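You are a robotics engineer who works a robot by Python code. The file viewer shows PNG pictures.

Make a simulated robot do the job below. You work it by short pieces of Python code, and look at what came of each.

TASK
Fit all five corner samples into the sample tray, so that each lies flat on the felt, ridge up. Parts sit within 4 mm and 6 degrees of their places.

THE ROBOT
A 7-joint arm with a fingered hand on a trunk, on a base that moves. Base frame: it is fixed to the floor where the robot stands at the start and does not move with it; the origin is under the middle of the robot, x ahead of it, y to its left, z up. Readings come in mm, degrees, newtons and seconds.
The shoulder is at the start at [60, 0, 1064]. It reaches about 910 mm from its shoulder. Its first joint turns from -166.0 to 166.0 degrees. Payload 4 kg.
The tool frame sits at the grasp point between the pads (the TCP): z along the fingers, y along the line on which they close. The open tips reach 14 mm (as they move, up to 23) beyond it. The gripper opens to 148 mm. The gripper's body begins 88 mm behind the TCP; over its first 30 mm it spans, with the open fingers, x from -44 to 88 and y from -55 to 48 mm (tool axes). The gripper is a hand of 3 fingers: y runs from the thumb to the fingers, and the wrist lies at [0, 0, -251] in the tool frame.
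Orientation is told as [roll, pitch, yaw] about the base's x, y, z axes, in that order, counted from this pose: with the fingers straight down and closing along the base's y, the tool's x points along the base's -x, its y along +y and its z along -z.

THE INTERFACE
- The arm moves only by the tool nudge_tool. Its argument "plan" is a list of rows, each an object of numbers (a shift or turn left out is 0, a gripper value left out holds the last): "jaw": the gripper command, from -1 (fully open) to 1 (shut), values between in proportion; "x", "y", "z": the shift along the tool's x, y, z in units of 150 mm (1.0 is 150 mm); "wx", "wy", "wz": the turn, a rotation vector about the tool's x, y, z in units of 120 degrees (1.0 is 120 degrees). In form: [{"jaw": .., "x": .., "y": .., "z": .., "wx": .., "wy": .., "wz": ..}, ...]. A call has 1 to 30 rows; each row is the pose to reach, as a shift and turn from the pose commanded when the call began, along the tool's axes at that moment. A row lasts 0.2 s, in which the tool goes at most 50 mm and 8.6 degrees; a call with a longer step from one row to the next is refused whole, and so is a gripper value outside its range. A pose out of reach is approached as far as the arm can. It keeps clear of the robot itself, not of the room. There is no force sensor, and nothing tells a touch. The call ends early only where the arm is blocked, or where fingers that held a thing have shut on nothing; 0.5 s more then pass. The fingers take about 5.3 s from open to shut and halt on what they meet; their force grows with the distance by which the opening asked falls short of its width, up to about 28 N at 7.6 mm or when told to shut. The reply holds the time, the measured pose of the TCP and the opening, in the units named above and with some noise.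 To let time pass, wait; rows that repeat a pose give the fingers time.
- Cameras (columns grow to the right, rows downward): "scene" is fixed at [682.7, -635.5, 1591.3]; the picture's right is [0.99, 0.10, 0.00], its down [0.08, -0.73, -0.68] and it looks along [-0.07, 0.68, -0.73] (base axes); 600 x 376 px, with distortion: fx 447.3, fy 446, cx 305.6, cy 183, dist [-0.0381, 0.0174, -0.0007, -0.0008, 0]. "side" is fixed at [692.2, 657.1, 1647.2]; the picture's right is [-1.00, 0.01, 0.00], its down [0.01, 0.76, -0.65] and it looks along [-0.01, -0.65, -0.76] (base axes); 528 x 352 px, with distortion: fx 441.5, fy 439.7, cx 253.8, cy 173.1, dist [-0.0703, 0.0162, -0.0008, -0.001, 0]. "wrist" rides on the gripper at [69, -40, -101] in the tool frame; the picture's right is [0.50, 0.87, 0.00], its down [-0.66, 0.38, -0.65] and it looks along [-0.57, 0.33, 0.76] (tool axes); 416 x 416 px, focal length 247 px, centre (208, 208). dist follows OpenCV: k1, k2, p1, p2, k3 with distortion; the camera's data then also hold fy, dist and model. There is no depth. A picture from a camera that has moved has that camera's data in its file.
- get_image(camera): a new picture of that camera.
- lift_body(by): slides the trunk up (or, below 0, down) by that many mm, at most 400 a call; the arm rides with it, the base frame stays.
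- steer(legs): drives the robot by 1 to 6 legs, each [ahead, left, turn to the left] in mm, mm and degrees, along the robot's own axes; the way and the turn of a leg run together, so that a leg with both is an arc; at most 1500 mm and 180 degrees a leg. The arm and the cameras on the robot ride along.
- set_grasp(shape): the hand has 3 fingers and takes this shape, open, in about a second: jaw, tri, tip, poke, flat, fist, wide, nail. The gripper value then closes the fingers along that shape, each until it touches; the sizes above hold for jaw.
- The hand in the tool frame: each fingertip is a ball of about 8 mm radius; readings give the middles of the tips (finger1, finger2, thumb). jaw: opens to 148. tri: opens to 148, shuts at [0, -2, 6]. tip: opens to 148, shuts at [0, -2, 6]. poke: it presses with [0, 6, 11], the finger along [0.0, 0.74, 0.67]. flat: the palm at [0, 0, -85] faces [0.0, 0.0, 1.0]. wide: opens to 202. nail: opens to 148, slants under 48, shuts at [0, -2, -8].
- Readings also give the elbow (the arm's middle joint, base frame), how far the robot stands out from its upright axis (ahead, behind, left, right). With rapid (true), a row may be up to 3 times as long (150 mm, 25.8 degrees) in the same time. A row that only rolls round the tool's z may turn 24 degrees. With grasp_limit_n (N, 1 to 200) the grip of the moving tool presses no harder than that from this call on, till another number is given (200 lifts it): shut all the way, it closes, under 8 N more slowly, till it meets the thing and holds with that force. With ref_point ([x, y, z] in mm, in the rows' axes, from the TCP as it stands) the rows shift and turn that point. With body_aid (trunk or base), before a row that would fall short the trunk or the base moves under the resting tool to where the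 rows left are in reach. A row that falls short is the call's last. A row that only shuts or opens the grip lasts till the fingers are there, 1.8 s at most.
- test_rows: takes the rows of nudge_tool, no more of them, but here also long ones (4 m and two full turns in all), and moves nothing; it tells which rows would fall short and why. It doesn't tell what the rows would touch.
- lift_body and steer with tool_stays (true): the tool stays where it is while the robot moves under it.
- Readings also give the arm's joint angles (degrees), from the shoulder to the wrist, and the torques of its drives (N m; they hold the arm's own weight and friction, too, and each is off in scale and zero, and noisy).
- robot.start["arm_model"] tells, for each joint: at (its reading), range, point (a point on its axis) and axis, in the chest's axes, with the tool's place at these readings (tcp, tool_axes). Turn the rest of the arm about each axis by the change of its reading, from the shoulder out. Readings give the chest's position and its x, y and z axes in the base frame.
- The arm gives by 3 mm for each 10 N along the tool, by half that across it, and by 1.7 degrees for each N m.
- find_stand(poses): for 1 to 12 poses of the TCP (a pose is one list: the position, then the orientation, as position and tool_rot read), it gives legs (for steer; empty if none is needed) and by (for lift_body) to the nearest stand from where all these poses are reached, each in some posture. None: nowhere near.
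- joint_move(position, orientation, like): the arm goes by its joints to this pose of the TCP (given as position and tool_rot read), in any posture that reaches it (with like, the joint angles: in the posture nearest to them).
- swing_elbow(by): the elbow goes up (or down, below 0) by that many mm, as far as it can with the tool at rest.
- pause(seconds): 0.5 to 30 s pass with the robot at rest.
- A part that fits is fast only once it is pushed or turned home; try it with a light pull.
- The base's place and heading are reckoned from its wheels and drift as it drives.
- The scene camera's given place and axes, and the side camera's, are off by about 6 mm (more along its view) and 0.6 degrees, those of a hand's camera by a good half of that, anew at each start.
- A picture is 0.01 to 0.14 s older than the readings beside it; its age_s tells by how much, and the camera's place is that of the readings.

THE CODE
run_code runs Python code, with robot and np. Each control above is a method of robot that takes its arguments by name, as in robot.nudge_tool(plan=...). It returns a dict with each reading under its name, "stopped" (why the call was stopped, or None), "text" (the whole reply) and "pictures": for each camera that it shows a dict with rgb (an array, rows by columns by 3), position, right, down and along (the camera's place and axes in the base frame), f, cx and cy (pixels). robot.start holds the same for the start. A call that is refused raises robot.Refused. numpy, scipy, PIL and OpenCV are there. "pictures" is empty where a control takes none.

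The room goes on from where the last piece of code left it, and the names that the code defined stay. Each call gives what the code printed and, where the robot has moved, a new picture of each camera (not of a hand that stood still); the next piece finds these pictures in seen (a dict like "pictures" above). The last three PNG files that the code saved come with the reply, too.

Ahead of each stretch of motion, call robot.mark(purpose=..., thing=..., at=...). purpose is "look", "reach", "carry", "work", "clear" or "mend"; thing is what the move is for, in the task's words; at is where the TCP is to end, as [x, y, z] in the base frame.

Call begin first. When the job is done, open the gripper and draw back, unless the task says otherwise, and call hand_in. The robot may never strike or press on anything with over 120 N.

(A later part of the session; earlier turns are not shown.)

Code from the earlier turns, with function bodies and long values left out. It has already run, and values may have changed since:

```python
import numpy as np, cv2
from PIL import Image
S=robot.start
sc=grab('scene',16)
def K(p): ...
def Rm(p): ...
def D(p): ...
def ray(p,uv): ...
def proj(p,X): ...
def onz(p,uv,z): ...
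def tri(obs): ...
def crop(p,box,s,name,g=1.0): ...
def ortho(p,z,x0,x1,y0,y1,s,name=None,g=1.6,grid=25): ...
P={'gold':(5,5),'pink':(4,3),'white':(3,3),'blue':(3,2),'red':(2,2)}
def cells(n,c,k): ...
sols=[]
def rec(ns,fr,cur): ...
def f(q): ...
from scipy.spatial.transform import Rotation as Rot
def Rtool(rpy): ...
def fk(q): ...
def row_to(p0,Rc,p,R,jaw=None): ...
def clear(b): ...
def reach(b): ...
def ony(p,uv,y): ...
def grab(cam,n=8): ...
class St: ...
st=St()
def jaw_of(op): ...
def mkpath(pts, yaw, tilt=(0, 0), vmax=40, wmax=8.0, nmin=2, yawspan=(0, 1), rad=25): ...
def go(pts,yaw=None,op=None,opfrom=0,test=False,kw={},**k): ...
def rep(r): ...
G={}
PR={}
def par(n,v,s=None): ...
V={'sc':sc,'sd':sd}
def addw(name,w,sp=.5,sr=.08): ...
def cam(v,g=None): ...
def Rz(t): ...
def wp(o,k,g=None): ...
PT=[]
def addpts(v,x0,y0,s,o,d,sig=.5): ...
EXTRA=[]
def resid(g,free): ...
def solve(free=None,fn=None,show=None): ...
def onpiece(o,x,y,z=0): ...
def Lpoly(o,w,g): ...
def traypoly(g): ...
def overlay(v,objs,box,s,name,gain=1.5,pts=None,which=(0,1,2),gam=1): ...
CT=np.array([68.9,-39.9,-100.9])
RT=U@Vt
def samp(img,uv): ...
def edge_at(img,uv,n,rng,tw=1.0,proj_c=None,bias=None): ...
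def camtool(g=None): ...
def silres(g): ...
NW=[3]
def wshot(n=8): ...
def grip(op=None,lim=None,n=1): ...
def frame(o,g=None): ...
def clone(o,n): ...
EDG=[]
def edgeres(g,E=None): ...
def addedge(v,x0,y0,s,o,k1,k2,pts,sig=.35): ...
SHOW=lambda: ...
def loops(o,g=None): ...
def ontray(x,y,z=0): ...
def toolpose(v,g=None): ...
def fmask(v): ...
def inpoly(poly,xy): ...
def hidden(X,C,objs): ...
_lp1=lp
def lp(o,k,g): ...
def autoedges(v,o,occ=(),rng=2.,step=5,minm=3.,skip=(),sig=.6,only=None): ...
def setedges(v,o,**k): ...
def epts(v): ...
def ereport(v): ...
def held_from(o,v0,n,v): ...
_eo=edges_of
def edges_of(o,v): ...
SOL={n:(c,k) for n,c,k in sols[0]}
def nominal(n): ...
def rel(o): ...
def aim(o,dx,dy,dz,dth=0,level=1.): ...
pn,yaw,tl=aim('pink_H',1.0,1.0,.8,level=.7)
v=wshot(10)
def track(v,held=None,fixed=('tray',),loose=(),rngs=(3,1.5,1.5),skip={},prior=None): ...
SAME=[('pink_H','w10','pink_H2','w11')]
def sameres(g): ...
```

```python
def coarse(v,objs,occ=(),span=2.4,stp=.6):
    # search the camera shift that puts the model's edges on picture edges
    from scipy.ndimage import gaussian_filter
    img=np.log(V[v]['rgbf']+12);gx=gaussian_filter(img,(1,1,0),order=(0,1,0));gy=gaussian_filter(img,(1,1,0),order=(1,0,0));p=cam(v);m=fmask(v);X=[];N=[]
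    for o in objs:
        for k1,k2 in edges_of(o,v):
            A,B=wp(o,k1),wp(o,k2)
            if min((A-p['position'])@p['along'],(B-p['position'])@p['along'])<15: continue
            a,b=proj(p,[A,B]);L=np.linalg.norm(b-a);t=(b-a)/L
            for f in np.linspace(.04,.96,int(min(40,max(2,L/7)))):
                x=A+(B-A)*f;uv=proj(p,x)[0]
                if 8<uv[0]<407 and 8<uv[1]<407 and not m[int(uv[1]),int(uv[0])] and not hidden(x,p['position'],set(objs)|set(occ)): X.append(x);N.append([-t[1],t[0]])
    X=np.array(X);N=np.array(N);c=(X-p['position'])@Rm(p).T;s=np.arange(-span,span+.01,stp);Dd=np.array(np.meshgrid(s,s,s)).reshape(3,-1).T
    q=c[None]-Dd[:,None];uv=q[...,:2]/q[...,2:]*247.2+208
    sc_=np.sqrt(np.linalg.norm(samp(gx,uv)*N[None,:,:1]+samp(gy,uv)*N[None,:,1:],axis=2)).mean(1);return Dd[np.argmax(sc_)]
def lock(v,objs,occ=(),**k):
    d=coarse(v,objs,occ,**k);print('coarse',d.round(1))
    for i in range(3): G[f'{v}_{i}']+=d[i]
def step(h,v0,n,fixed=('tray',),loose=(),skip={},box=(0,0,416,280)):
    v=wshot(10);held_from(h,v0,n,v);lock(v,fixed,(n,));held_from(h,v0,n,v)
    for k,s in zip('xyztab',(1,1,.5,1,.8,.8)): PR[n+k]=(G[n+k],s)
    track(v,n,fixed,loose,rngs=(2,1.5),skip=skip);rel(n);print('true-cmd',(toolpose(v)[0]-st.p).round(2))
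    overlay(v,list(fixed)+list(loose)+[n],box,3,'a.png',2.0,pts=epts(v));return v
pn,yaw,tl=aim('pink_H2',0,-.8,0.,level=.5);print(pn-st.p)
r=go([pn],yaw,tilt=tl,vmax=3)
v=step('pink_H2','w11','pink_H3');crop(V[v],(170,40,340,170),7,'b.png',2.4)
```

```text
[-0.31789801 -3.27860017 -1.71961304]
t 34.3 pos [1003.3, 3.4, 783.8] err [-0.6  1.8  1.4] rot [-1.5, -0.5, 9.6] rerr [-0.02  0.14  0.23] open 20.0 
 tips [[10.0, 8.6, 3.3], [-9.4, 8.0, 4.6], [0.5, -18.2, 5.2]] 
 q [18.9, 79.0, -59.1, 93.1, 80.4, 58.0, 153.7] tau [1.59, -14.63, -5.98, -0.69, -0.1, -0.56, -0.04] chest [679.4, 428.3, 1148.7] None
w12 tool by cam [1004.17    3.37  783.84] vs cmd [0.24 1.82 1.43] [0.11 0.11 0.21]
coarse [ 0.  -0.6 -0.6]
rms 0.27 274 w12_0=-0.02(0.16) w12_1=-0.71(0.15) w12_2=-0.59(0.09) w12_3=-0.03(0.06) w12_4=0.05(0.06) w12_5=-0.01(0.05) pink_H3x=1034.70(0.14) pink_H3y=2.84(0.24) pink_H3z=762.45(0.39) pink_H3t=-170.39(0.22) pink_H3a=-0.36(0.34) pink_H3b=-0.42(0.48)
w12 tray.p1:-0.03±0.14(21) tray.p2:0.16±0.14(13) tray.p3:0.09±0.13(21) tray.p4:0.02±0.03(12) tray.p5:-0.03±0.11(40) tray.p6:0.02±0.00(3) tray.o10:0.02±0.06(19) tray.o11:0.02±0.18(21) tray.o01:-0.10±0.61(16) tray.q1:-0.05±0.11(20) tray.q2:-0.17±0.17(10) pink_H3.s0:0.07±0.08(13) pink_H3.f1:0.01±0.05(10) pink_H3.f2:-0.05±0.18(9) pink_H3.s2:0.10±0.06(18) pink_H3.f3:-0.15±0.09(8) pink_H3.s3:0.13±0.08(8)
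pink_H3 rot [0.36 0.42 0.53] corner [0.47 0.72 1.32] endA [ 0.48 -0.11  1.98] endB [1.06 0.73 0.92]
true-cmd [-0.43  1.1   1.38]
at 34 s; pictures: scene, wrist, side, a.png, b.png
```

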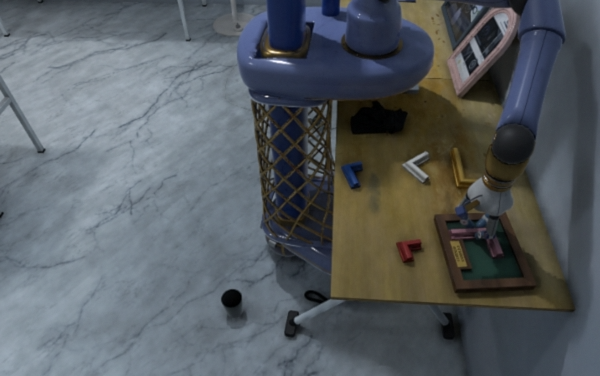

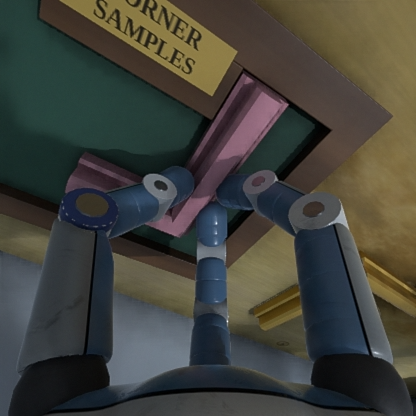

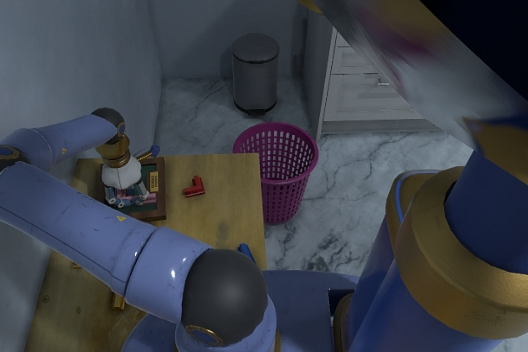

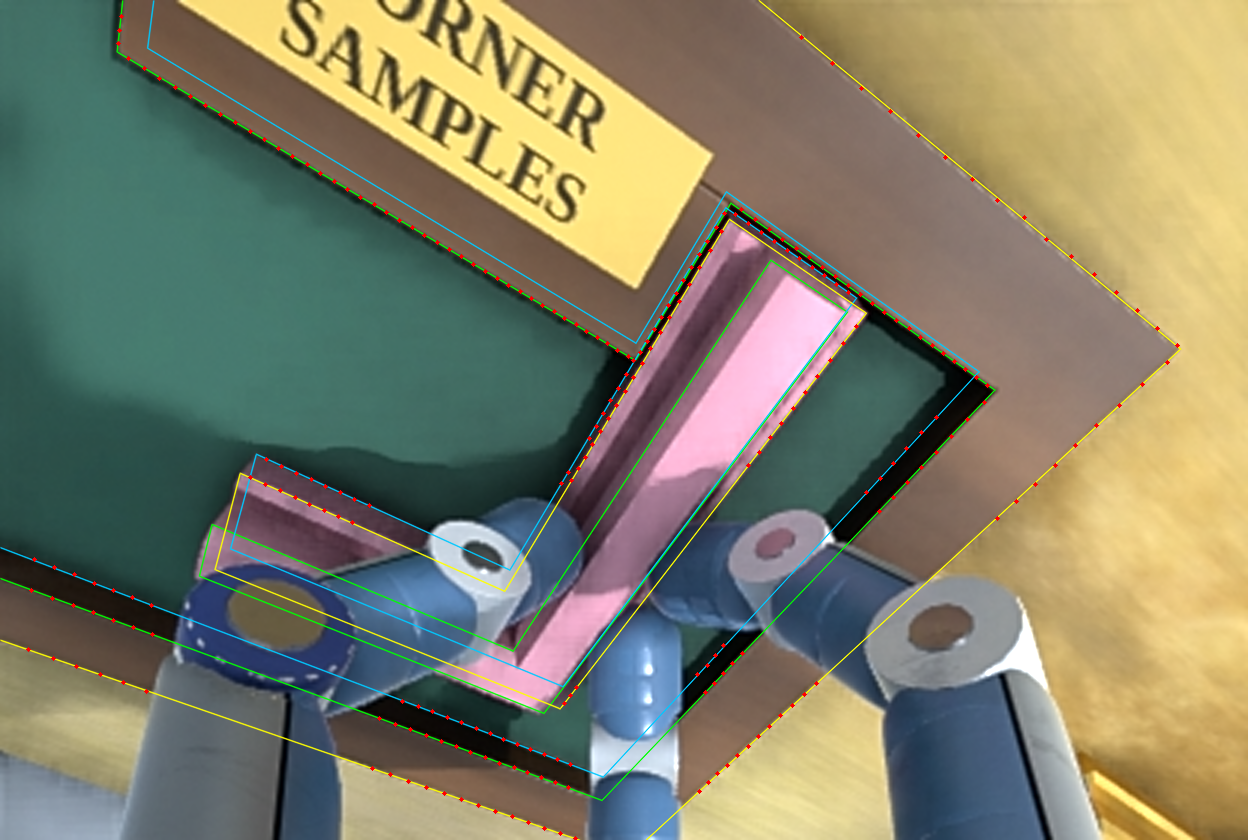

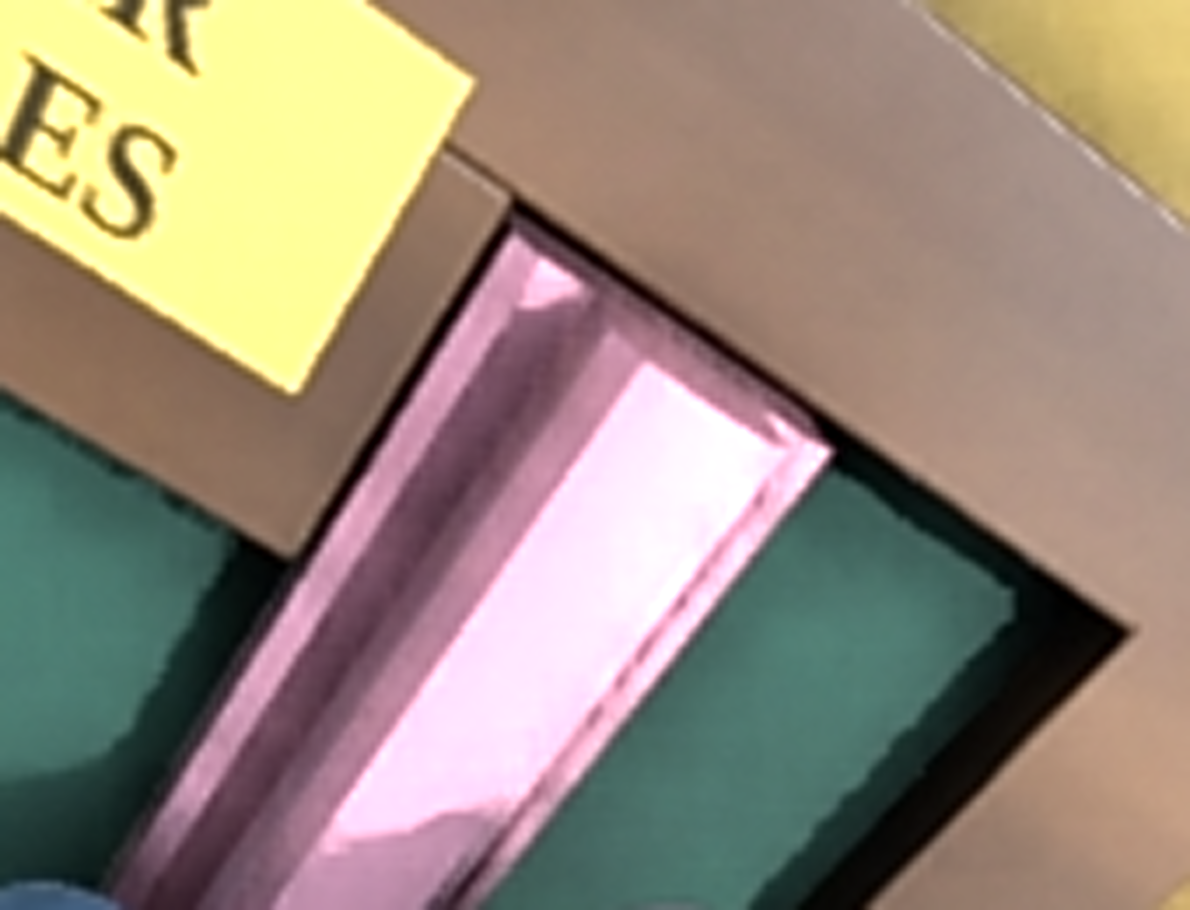

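```python
def curtilt(): return tuple(np.degrees(Rot.from_matrix(st.R@Rtool([0,0,st.yaw]).T).as_rotvec())[:2])
def tmove(dx,dy,dz,dth=0,dt=(0,0),**k):
    Rt=Rz(G['tth']);t=np.array(curtilt())+(Rt@[dt[0],dt[1],0])[:2]
    return go([st.p+Rt@np.array([dx,dy,dz])],st.yaw+dth,tilt=tuple(t),vmax=k.pop('vmax',3),**k)
r=tmove(-.6,-.4,.9,-.45)
v=step('pink_H3','w12','pink_H4');crop(V[v],(170,40,340,170),7,'b.png',2.4)
```

```text
t 34.7 pos [1003.9, 3.8, 783.1] err [ 0.5  2.7 -0.2] rot [-1.5, -0.6, 9.1] rerr [-0.01  0.05  0.18] open 20.0 
 tips [[10.0, 8.6, 3.3], [-9.4, 8.0, 4.6], [0.5, -18.2, 5.2]] 
 q [19.0, 79.0, -59.1, 93.1, 80.4, 58.1, 154.0] tau [1.42, -14.62, -6.22, -0.88, -0.19, -0.29, 0.0] chest [679.5, 428.0, 1148.6] None
w13 tool by cam [1005.04    2.18  783.73] vs cmd [1.64 1.11 0.42] [ 0.04 -0.01  0.14]
coarse [ 0.6 -1.2 -1.8]
rms 0.4 237 w13_0=0.57(0.16) w13_1=-1.29(0.15) w13_2=-1.37(0.09) w13_3=-0.03(0.06) w13_4=-0.07(0.06) w13_5=-0.03(0.05) pink_H4x=1034.17(0.56) pink_H4y=1.45(0.35) pink_H4z=762.99(0.47) pink_H4t=-170.59(0.32) pink_H4a=-0.25(0.66) pink_H4b=-0.02(0.66)
w13 tray.p1:-0.03±0.15(21) tray.p2:0.10±0.18(14) tray.p3:0.27±0.43(21) tray.p4:-0.26±0.13(12) tray.p5:-0.05±0.08(39) tray.p6:-0.19±0.11(4) tray.o10:0.02±0.06(17) tray.o11:-0.07±0.18(21) tray.o01:-0.30±0.55(17) tray.q1:-0.05±0.11(21) tray.q2:-0.23±0.12(10) pink_H4.s0:0.01±0.08(13) pink_H4.f3:-0.09±0.09(8) pink_H4.s3:0.11±0.10(7)
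pink_H4 rot [0.25 0.02 0.33] corner [-0.27 -0.57  1.87] endA [-0.27 -1.1   1.91] endB [ 0.11 -0.57  1.59]
true-cmd [-0.32  0.46  0.54]
at 35 s; pictures: scene, wrist, side, a.png, b.png
```

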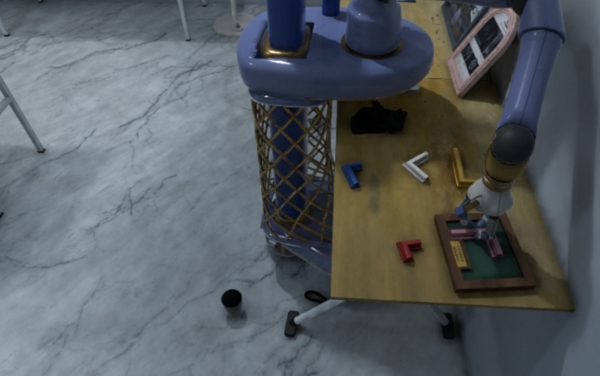

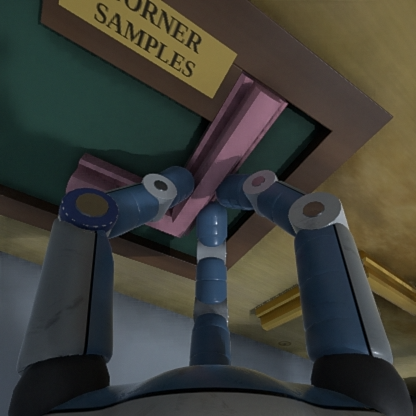

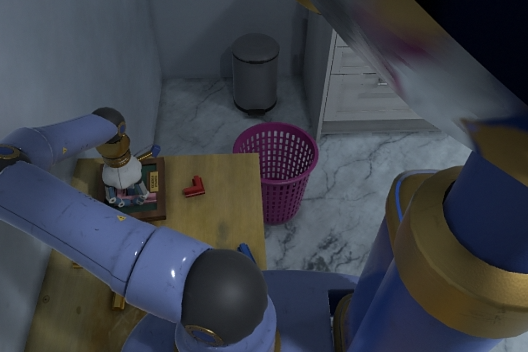

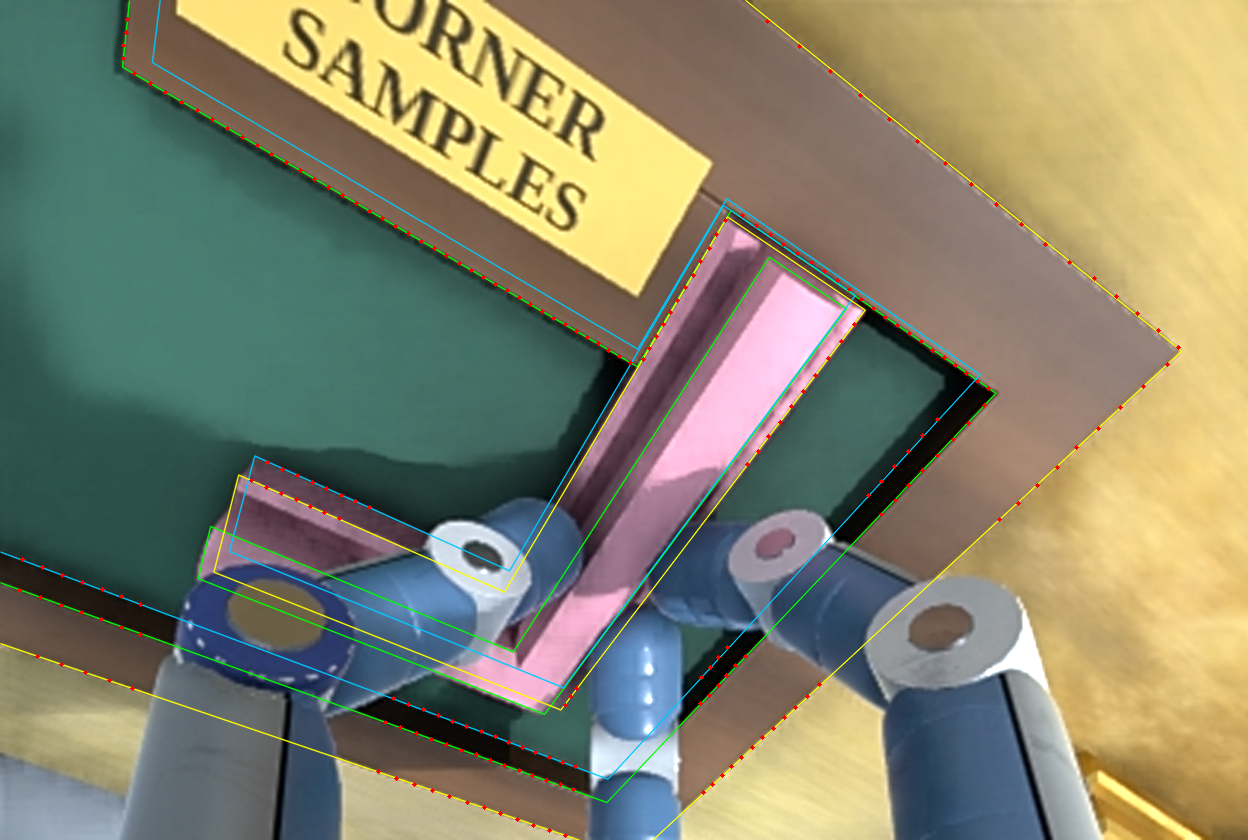

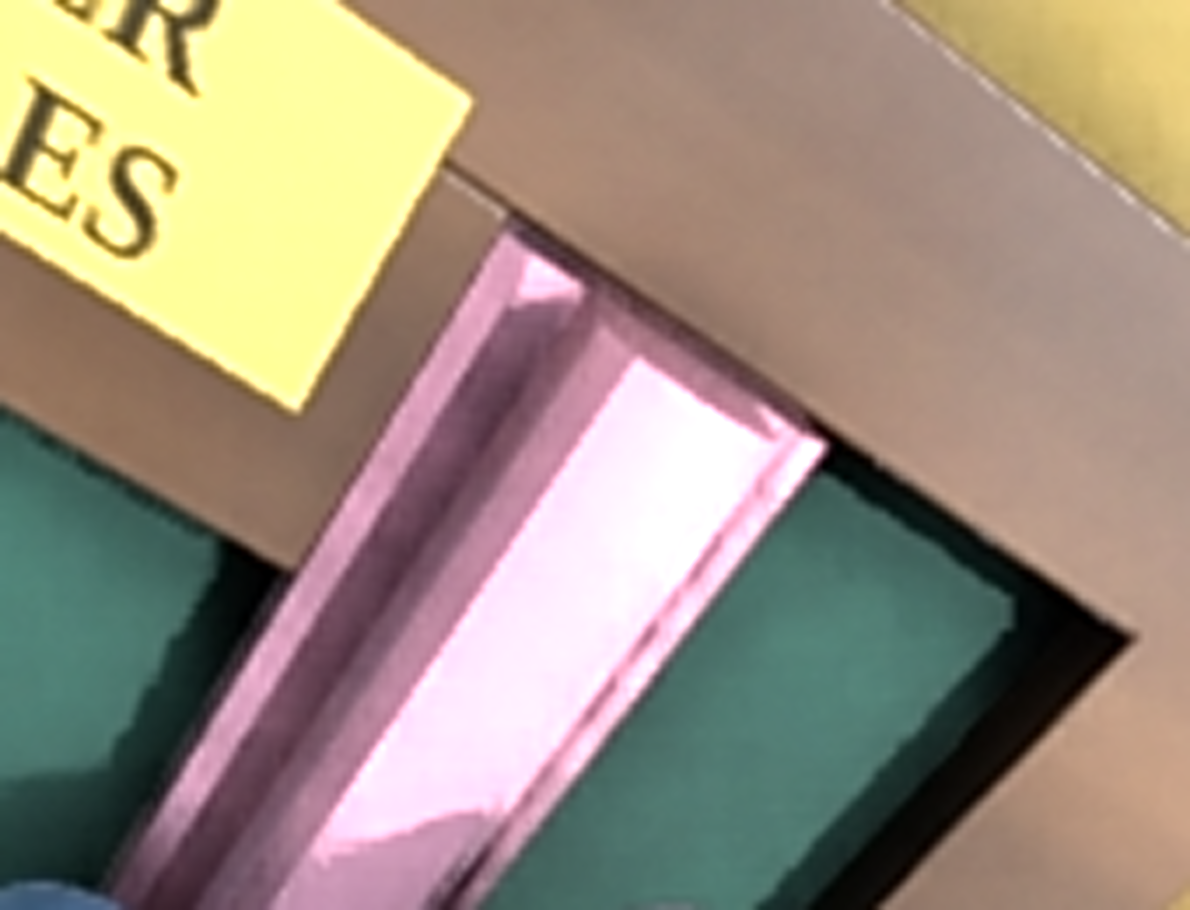

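```python
robot.mark(purpose="clear",thing="pink corner sample",at=(st.p+[0,0,40]).round().tolist())
def release(op=30,up=1.0):
    j=jaw_of(op);p=st.p+[0,0,up]
    r=robot.nudge_tool(plan=[row_to(st.p,st.R,st.p+[0,0,up*f],st.R,j) for f in(.3,.6,1,1)]);st.p=p;st.jaw=j;rep(r);return r
r=release(30)
r=go([st.p+[0,0,38]],vmax=14)
def placed(n,dx=0,dy=0,dt=0):
    xy,th=nominal(n);par(n+'x',xy[0]+dx,1.5);par(n+'y',xy[1]+dy,1.5);par(n+'t',th+dt,1.5)
placed('pink_T',-.3,-.6,.3)
v=wshot(10);lock(v,['tray','pink_T']);track(v,None,('tray',),('pink_T',),rngs=(2.5,1.5));rel('pink_T')
overlay(v,['tray','pink_T'],(0,0,416,280),3,'a.png',2.0,pts=epts(v));crop(V[v],(170,30,340,160),7,'b.png',2.4)
```

```text
t 36.8 pos [1002.0, 0.6, 784.9] err [-1.4 -0.5  0.6] rot [-1.5, -0.5, 9.1] rerr [-0.02  0.15  0.18] open 30.7 
 tips [[17.2, 10.5, 5.1], [-18.8, 10.9, 5.6], [0.2, -23.3, 5.5]] 
 q [19.1, 78.9, -59.3, 92.9, 80.1, 58.2, 154.3] tau [0.38, -16.15, -6.41, -1.03, -0.15, 0.06, 0.04] chest [679.5, 427.9, 1148.7] None
t 38.2 pos [1002.5, 1.9, 823.8] err [-0.9  0.8  1.5] rot [-0.2, -0.1, 8.8] rerr [-0.18 -0.13 -0.12] open 30.7 
 tips [[18.9, 12.5, 6.0], [-20.1, 11.4, 6.4], [0.2, -23.3, 5.5]] 
 q [18.1, 76.2, -62.9, 93.3, 76.4, 62.8, 156.1] tau [0.74, -16.02, -7.09, -1.48, -0.09, 0.07, -0.02] chest [679.5, 427.8, 1149.3] None
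w14 tool by cam [1.00517e+03 9.60000e-01 8.24520e+02] vs cmd [ 1.76 -0.1   2.21] [-0.1  -0.19 -0.06]
coarse [ 1.2 -2.4  0. ]
rms 0.5 346 w14_0=0.89(0.20) w14_1=-2.43(0.19) w14_2=-0.08(0.11) w14_3=-0.09(0.06) w14_4=-0.12(0.05) w14_5=0.03(0.05) pink_Tx=91.65(0.11) pink_Ty=116.20(0.16) pink_Tt=179.96(0.14)
w14 tray.p0:0.35±0.17(29) tray.p1:-0.16±0.12(15) tray.p2:0.09±0.12(13) tray.p3:-0.07±0.28(17) tray.p4:-0.32±0.18(9) tray.p5:-0.33±0.07(30) tray.p6:0.17±0.05(3) tray.o10:-0.07±0.11(16) tray.o11:-0.02±0.21(21) tray.o01:0.03±0.48(17) tray.q0:-0.01±0.19(29) tray.q1:-0.14±0.13(15) tray.q2:-0.11±0.30(14) pink_T.s0:-0.05±0.23(28) pink_T.f1:0.01±0.43(8) pink_T.f2:-0.84±0.19(15) pink_T.s2:0.72±0.27(23) pink_T.f3:-0.05±0.10(15) pink_T.s3:0.07±0.13(12) pink_T.w3:-0.09±0.12(8)
pink_T rot [ 0.    0.   -0.04] corner [ 0.68 -0.47 -0.  ] endA [ 0.68 -0.41 -0.  ] endB [ 0.63 -0.47 -0.  ]
at 38 s; pictures: scene, wrist, side, a.png, b.png
```

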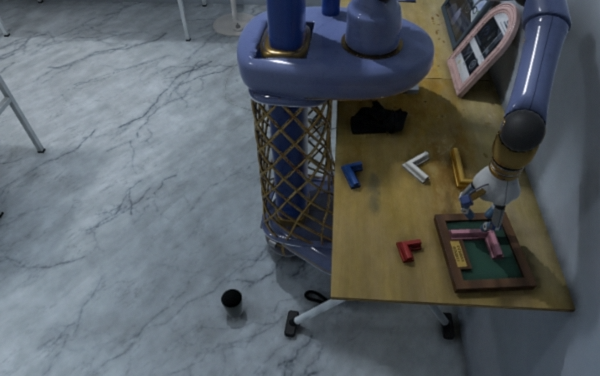

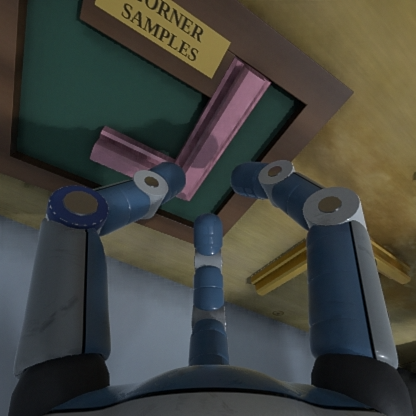

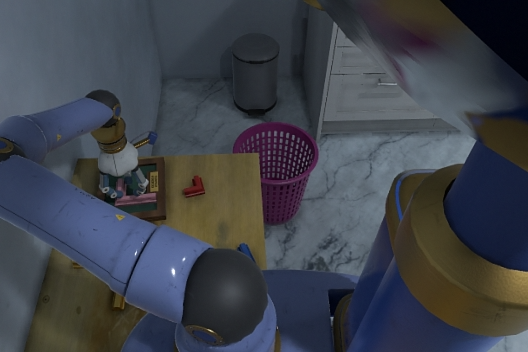

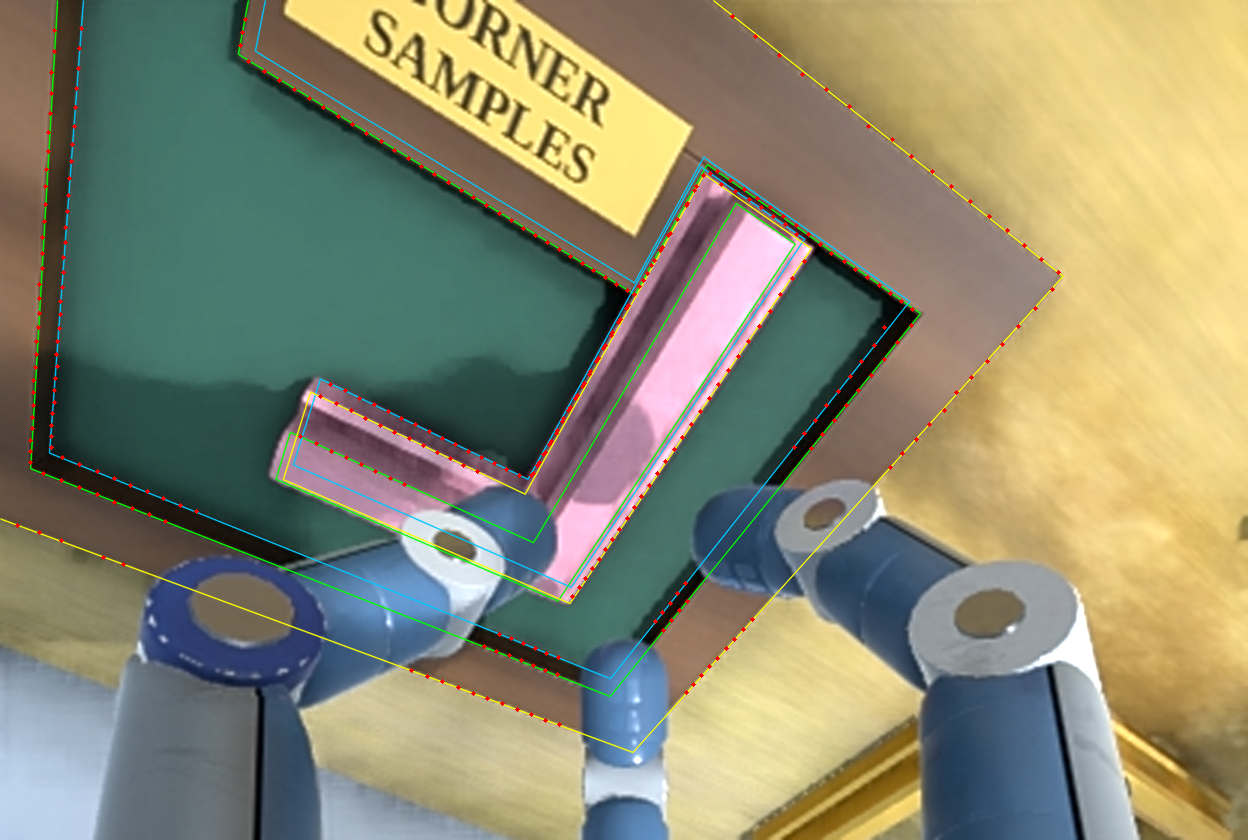

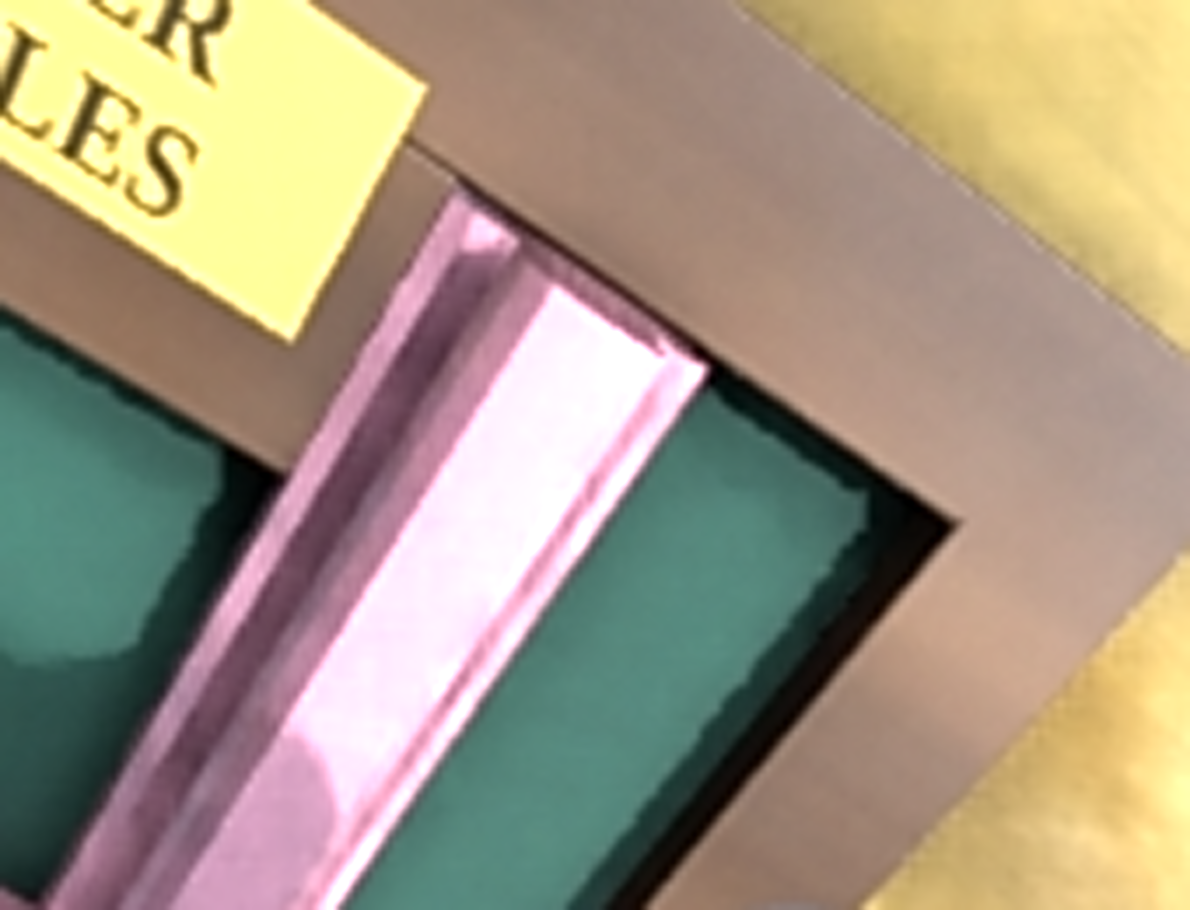

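```python
par('pz',1.,1.5);par('hv',8,1)
_fr=frame
def frame(o,g=None):
    g=G if g is None else g;p,R=_fr(o,g)
    if '_T' in o and o+'z' not in g: p=p+[0,0,g['pz']]
    return p,R
_lp2=lp
def lp(o,k,g):
    q=_lp2(o,k,g)
    if o!='tray' and k[0]=='v': return (q[0],q[1],g['hv'])
    return q
crop(V['w14'],(75,110,215,210),8,'b.png',2.4)
for v_,o in(('w7','pink_1'),('w10','pink_H'),('w11','pink_H2')): pass
Image.fromarray(np.clip(np.hstack([cv2.resize(V[k]['rgbf'][140:200,55:115].astype(np.float32),None,fx=10,fy=10,interpolation=cv2.INTER_CUBIC) for k in('w10','w11')])*2.4,0,255).astype(np.uint8)).save('a.png')
```

```text
at 38 s; pictures: b.png, a.png
```

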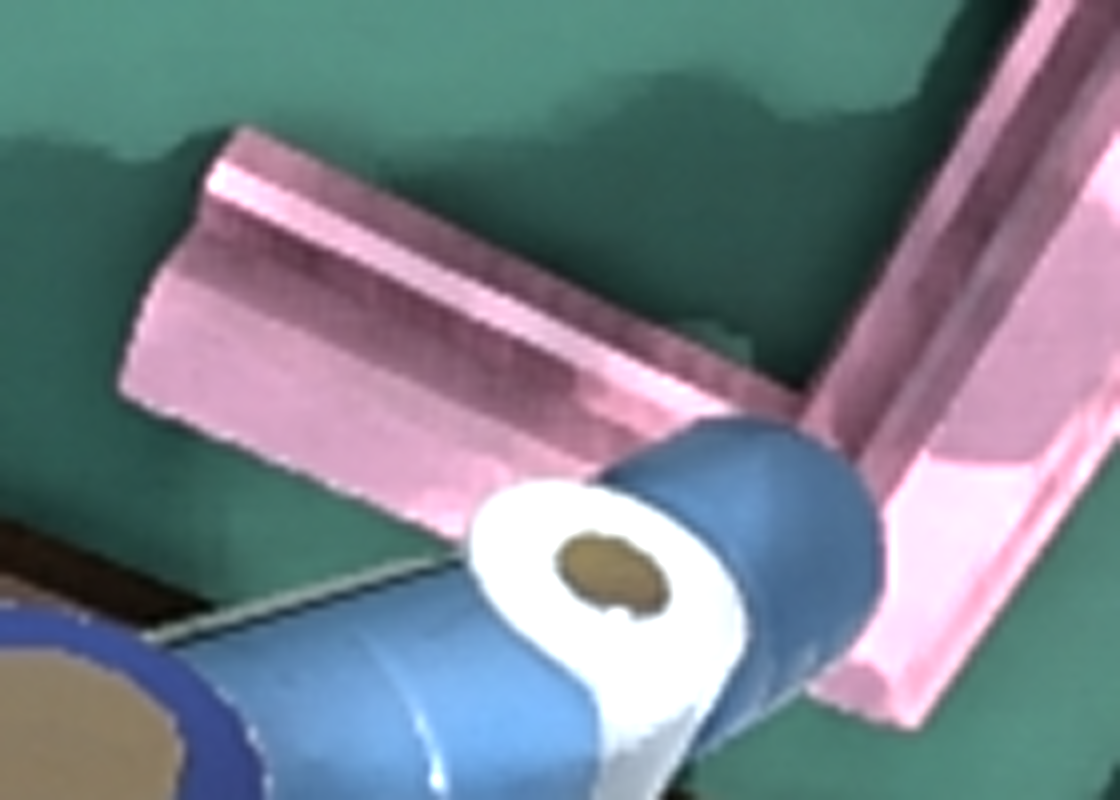

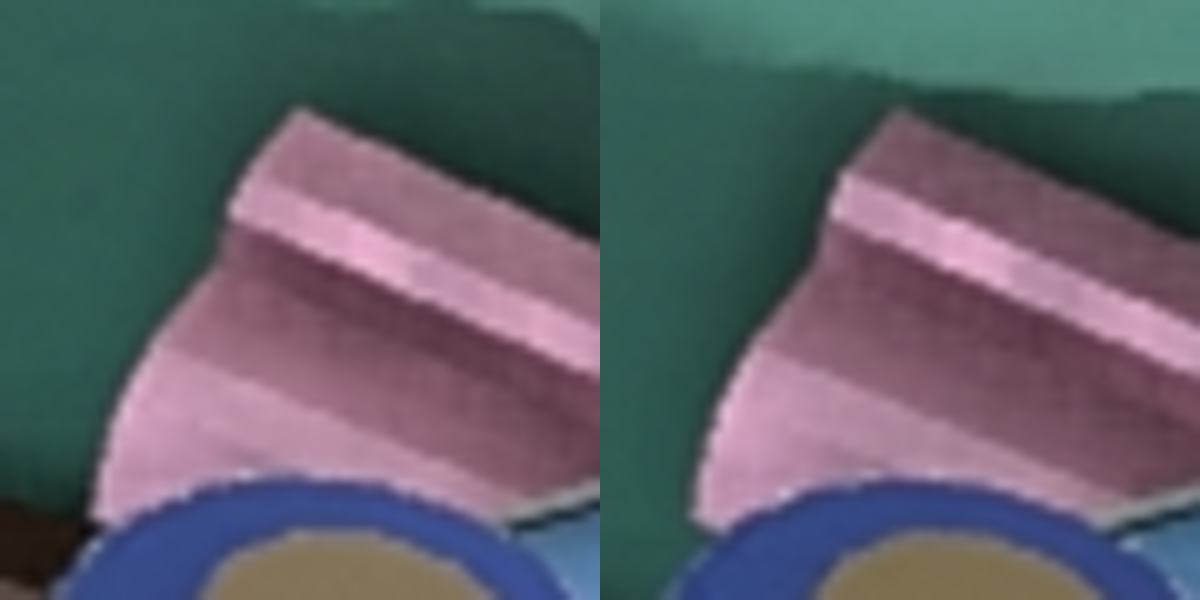

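```python
addpts('w14',75,110,8,'pink_T',dict(f4=(243,126),s4=(219,158),v4=(194,222),w4=(165,259),s0=(916,728)),.35)
addpts('w10',55,140,10,'pink_H',dict(f4=(303,104),s4=(247,170),v4=(216,262),w4=(160,338)),.35)
addpts('w11',55,140,10,'pink_H2',dict(f4=(299,103),s4=(245,168),v4=(214,260),w4=(158,336)),.35)
for i in range(3): par(f'cb{i}',0,.6)
def camtool(g=None):
    g=G if g is None else g;d=np.array([g[f'wm{i}'] for i in range(6)])
    return CT+[g['cb0'],g['cb1'],g['cb2']]+d[:3]@RT,cv2.Rodrigues(np.radians(d[3:]))[0]@RT
FREEV=['w2','w3','w4','w6','w7','w10','w11','w14']
def cmdres(g): return np.concatenate([np.r_[(toolpose(v_,g)[0]-V[v_]['r'][0])/.7,(toolpose(v_,g)[0]-V[v_]['r'][2]['position'])/1.] for v_ in FREEV])
EXTRA[:]=[silres,edgeres,sameres,cmdres]
EDG[:]=[e for e in EDG if e[0] not in('w12','w13') and not(e[0]=='w3' and e[2]=='f3') and not(e[0]=='w14' and (e[2] in('f2','s2','p4','f1')))]
def active():
    vs={p[0] for p in PT}|{e[0] for e in EDG};os_={p[1] for p in PT}|{e[1] for e in EDG};out=[]
    for n in G:
        if n[0]=='w' and n[1].isdigit():
            if n.split('_')[0] in vs: out.append(n)
        elif any(n.startswith(k) for k in P):
            if n[:-1] in os_: out.append(n)
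        else: out.append(n)
    return out
import time;t0=time.time();solve(active(),show=SHOW());print(time.time()-t0)
ereport('w14');rel('pink_T');rel('pink_H2')
for v_ in FREEV: print(v_,(toolpose(v_)[0]-V[v_]['r'][0]).round(2))
overlay('w14',['tray','pink_T'],(70,40,320,240),5,'a.png',2.0)
gp=onpiece('blue',26,-4.9,22.5);yaw=G['bluet']+180-720;print(gp,yaw,st.yaw)
go([gp+[0,0,50]],yaw,test=True)
print(robot.test_rows(plan=[row_to(st.p,st.R,gp+[0,0,50],Rtool([0,0,yaw])),row_to(st.p,st.R,gp,Rtool([0,0,yaw]))])['text'],r['elbow'])
print('wall',onz(sc,[(575,310),(500,100)],750.5))
```

```text
rms 0.46 1992 c=25.79(0.08) wb=25.01(0.09) wr=10.91(0.40) hb=7.05(0.10) ht=18.08(0.30) zt=750.39(0.50) tx=963.31(0.34) ty=-127.41(0.38) tth=9.08(0.09) W=130.25(0.30) H=156.07(0.34) rim=19.37(0.07) zr=768.92(0.46) dep=7.66(0.12) bx=25.92(0.11) by0=26.83(0.18) by1=103.53(0.26) goldx=994.12(0.55) goldy=162.95(0.50) goldt=3.51(0.27) pinkx=737.99(0.37) pinky=-10.03(0.34) pinkt=272.89(0.13) whitex=864.22(0.58) whitey=210.02(0.71) whitet=-49.21(0.58) bluex=704.38(1.02) bluey=179.83(1.26) bluet=291.21(1.21) redx=842.67(0.45) redy=-46.77(0.55) redt=286.85(0.82) wm0=0.06(0.35) wm1=-4.20(0.35) wm2=-4.63(0.38) wm3=0.13(0.06) wm4=-0.30(0.08) wm5=-0.15(0.06) rv=8.46(0.09) ww=13.20(0.11) hw=15.81(0.14) pink_1x=733.20(0.42) pink_1y=-11.08(0.41) pink_1t=276.25(0.13) pink_Hx=1031.90(0.38) pink_Hy=1.36(0.33) pink_Hz=780.32(0.59) pink_Ht=-170.93(0.15) pink_Ha=-1.59(0.32) pink_Hb=-0.98(0.45) pink_H2x=1034.89(0.38) pink_H2y=5.01(0.33) pink_H2z=762.67(0.60) pink_H2t=-170.97(0.15) pink_H2a=-0.59(0.32) pink_H2b=-0.48(0.45) pink_Tx=90.83(0.41) pink_Ty=115.62(0.27) pink_Tt=179.64(0.17) pz=1.76(0.57) hv=8.03(0.16) cb0=-0.84(0.28) cb1=-0.16(0.28) cb2=-0.56(0.29)
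7.440991163253784
w14 tray.p0:0.16±0.20(29) tray.p1:-0.08±0.11(15) tray.p2:0.10±0.15(13) tray.p3:-0.04±0.31(17) tray.p5:-0.17±0.04(30) tray.p6:-0.03±0.05(3) tray.o10:0.04±0.11(16) tray.o11:-0.00±0.23(21) tray.o01:0.08±0.45(17) tray.q0:-0.13±0.17(29) tray.q1:-0.02±0.14(15) tray.q2:-0.07±0.29(14) pink_T.s0:0.05±0.06(28) pink_T.f3:-0.10±0.10(15) pink_T.s3:0.00±0.08(12) pink_T.w3:-0.14±0.08(8)
pink_T rot [ 0.    0.   -0.36] corner [-0.08 -1.11  1.76] endA [-0.08 -0.55  1.76] endB [-0.49 -1.11  1.76]
pink_H2 rot [ 0.59  0.48 -0.05] corner [0.66 2.73 1.42] endA [0.67 2.81 2.18] endB [0.6  2.74 0.76]
w2 [-0.25  0.31 -0.26]
w3 [ 0.64  0.03 -0.33]
w4 [ 1.04 -0.02  0.08]
w6 [ 0.46 -0.09 -0.17]
w7 [-0.09  0.12 -0.07]
w10 [-0.1  -0.28 -0.71]
w11 [-0.35  0.68  0.24]
w14 [-0.2  -0.1   0.65]
[709.21264063 153.82215349 772.89342552] -248.79365434244914 -351.0839118689724
15 every row is in reach
fingertips at the last pose, as now bent (base frame): [[705.0, 132.0, 817.0], [692.0, 169.0, 817.0], [731.0, 162.0, 818.0]]
every row is in reach
fingertips at the last pose, as now bent (base frame): [[705.0, 132.0, 767.0], [692.0, 169.0, 767.0], [731.0, 162.0, 768.0]] [1045.3, 289.4, 1212.1]
wall [[1189.69545493 -157.77018737  750.5       ]
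 [1171.91279029  556.45238181  750.5       ]]
at 38 s; pictures: scene, wrist, side, a.png
```

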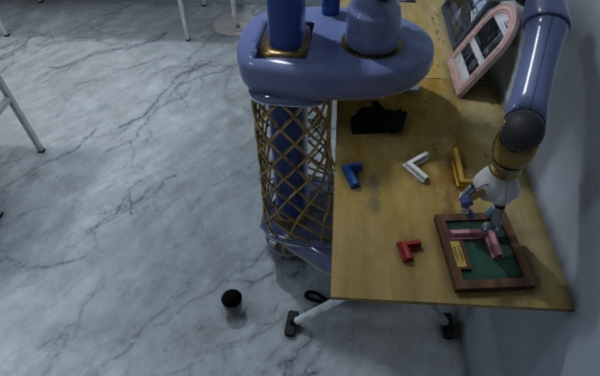

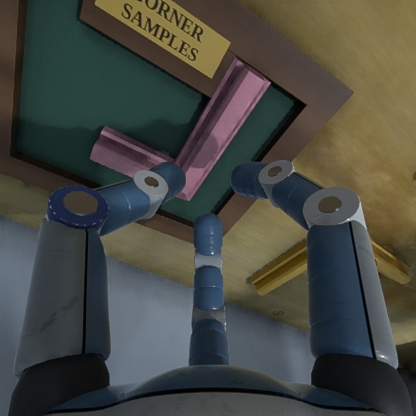

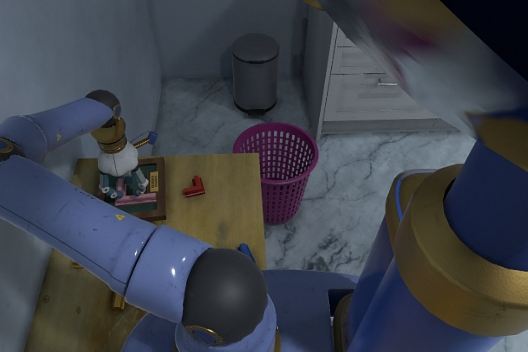

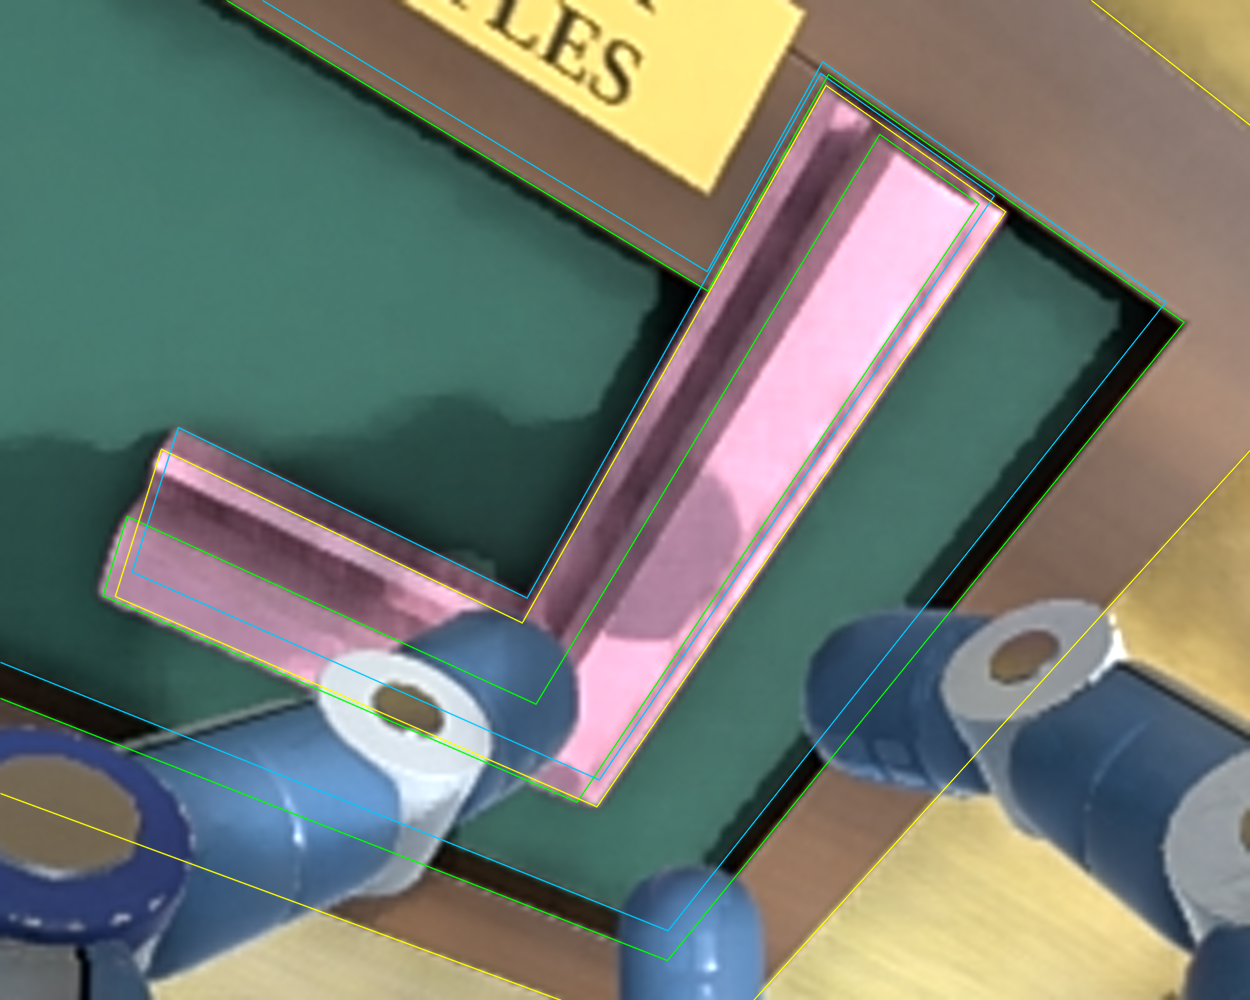

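```python
def wshot(n=8,contact=False):
    NW[0]+=1;name=f'w{NW[0]}';w=grab('wrist',n);w['r']=st.log[-1];addw(name,w,.7,.12)
    p,R=toolpose(name);pr=np.array(w['r'][2]['position'])
    est=.55*p+.45*pr if contact else .25*p+.25*pr+.5*st.p
    w['position']=w['position']+est-p
    print(name,'cam-cmd',(p-st.p).round(2),np.degrees(Rot.from_matrix(R@st.R.T).as_rotvec()).round(2));return name
robot.mark(purpose="reach",thing="blue corner sample",at=gp.round().tolist())
r=go([gp+[0,0,42]],yaw,op=50);print(r['elbow'])
v=wshot(10);overlay(v,['blue'],(100,50,300,210),6,'a.png',2.2,which=(0,2));crop(V[v],(100,50,300,210),6,'b.png',2.4)
```

```text
t 41.7 pos [710.1, 153.4, 813.2] err [ 0.9 -0.4 -1.7] rot [0.2, 0.1, 111.1] rerr [-0.17  0.15 -0.11] open 49.7 
 tips [[28.4, 16.6, 6.0], [-29.0, 16.5, 6.5], [-0.1, -32.7, 5.5]] 
 q [37.8, 69.1, -60.7, 141.3, 99.5, 55.5, -17.9] tau [0.11, -11.44, -5.13, 0.55, -0.06, -0.01, 0.02] chest [679.4, 427.8, 1149.2] None
[971.7, 202.6, 1253.6]
w15 cam-cmd [ 1.91 -1.73 -0.05] [-0.15  0.2  -0.18]
at 42 s; pictures: scene, wrist, side, a.png, b.png
```

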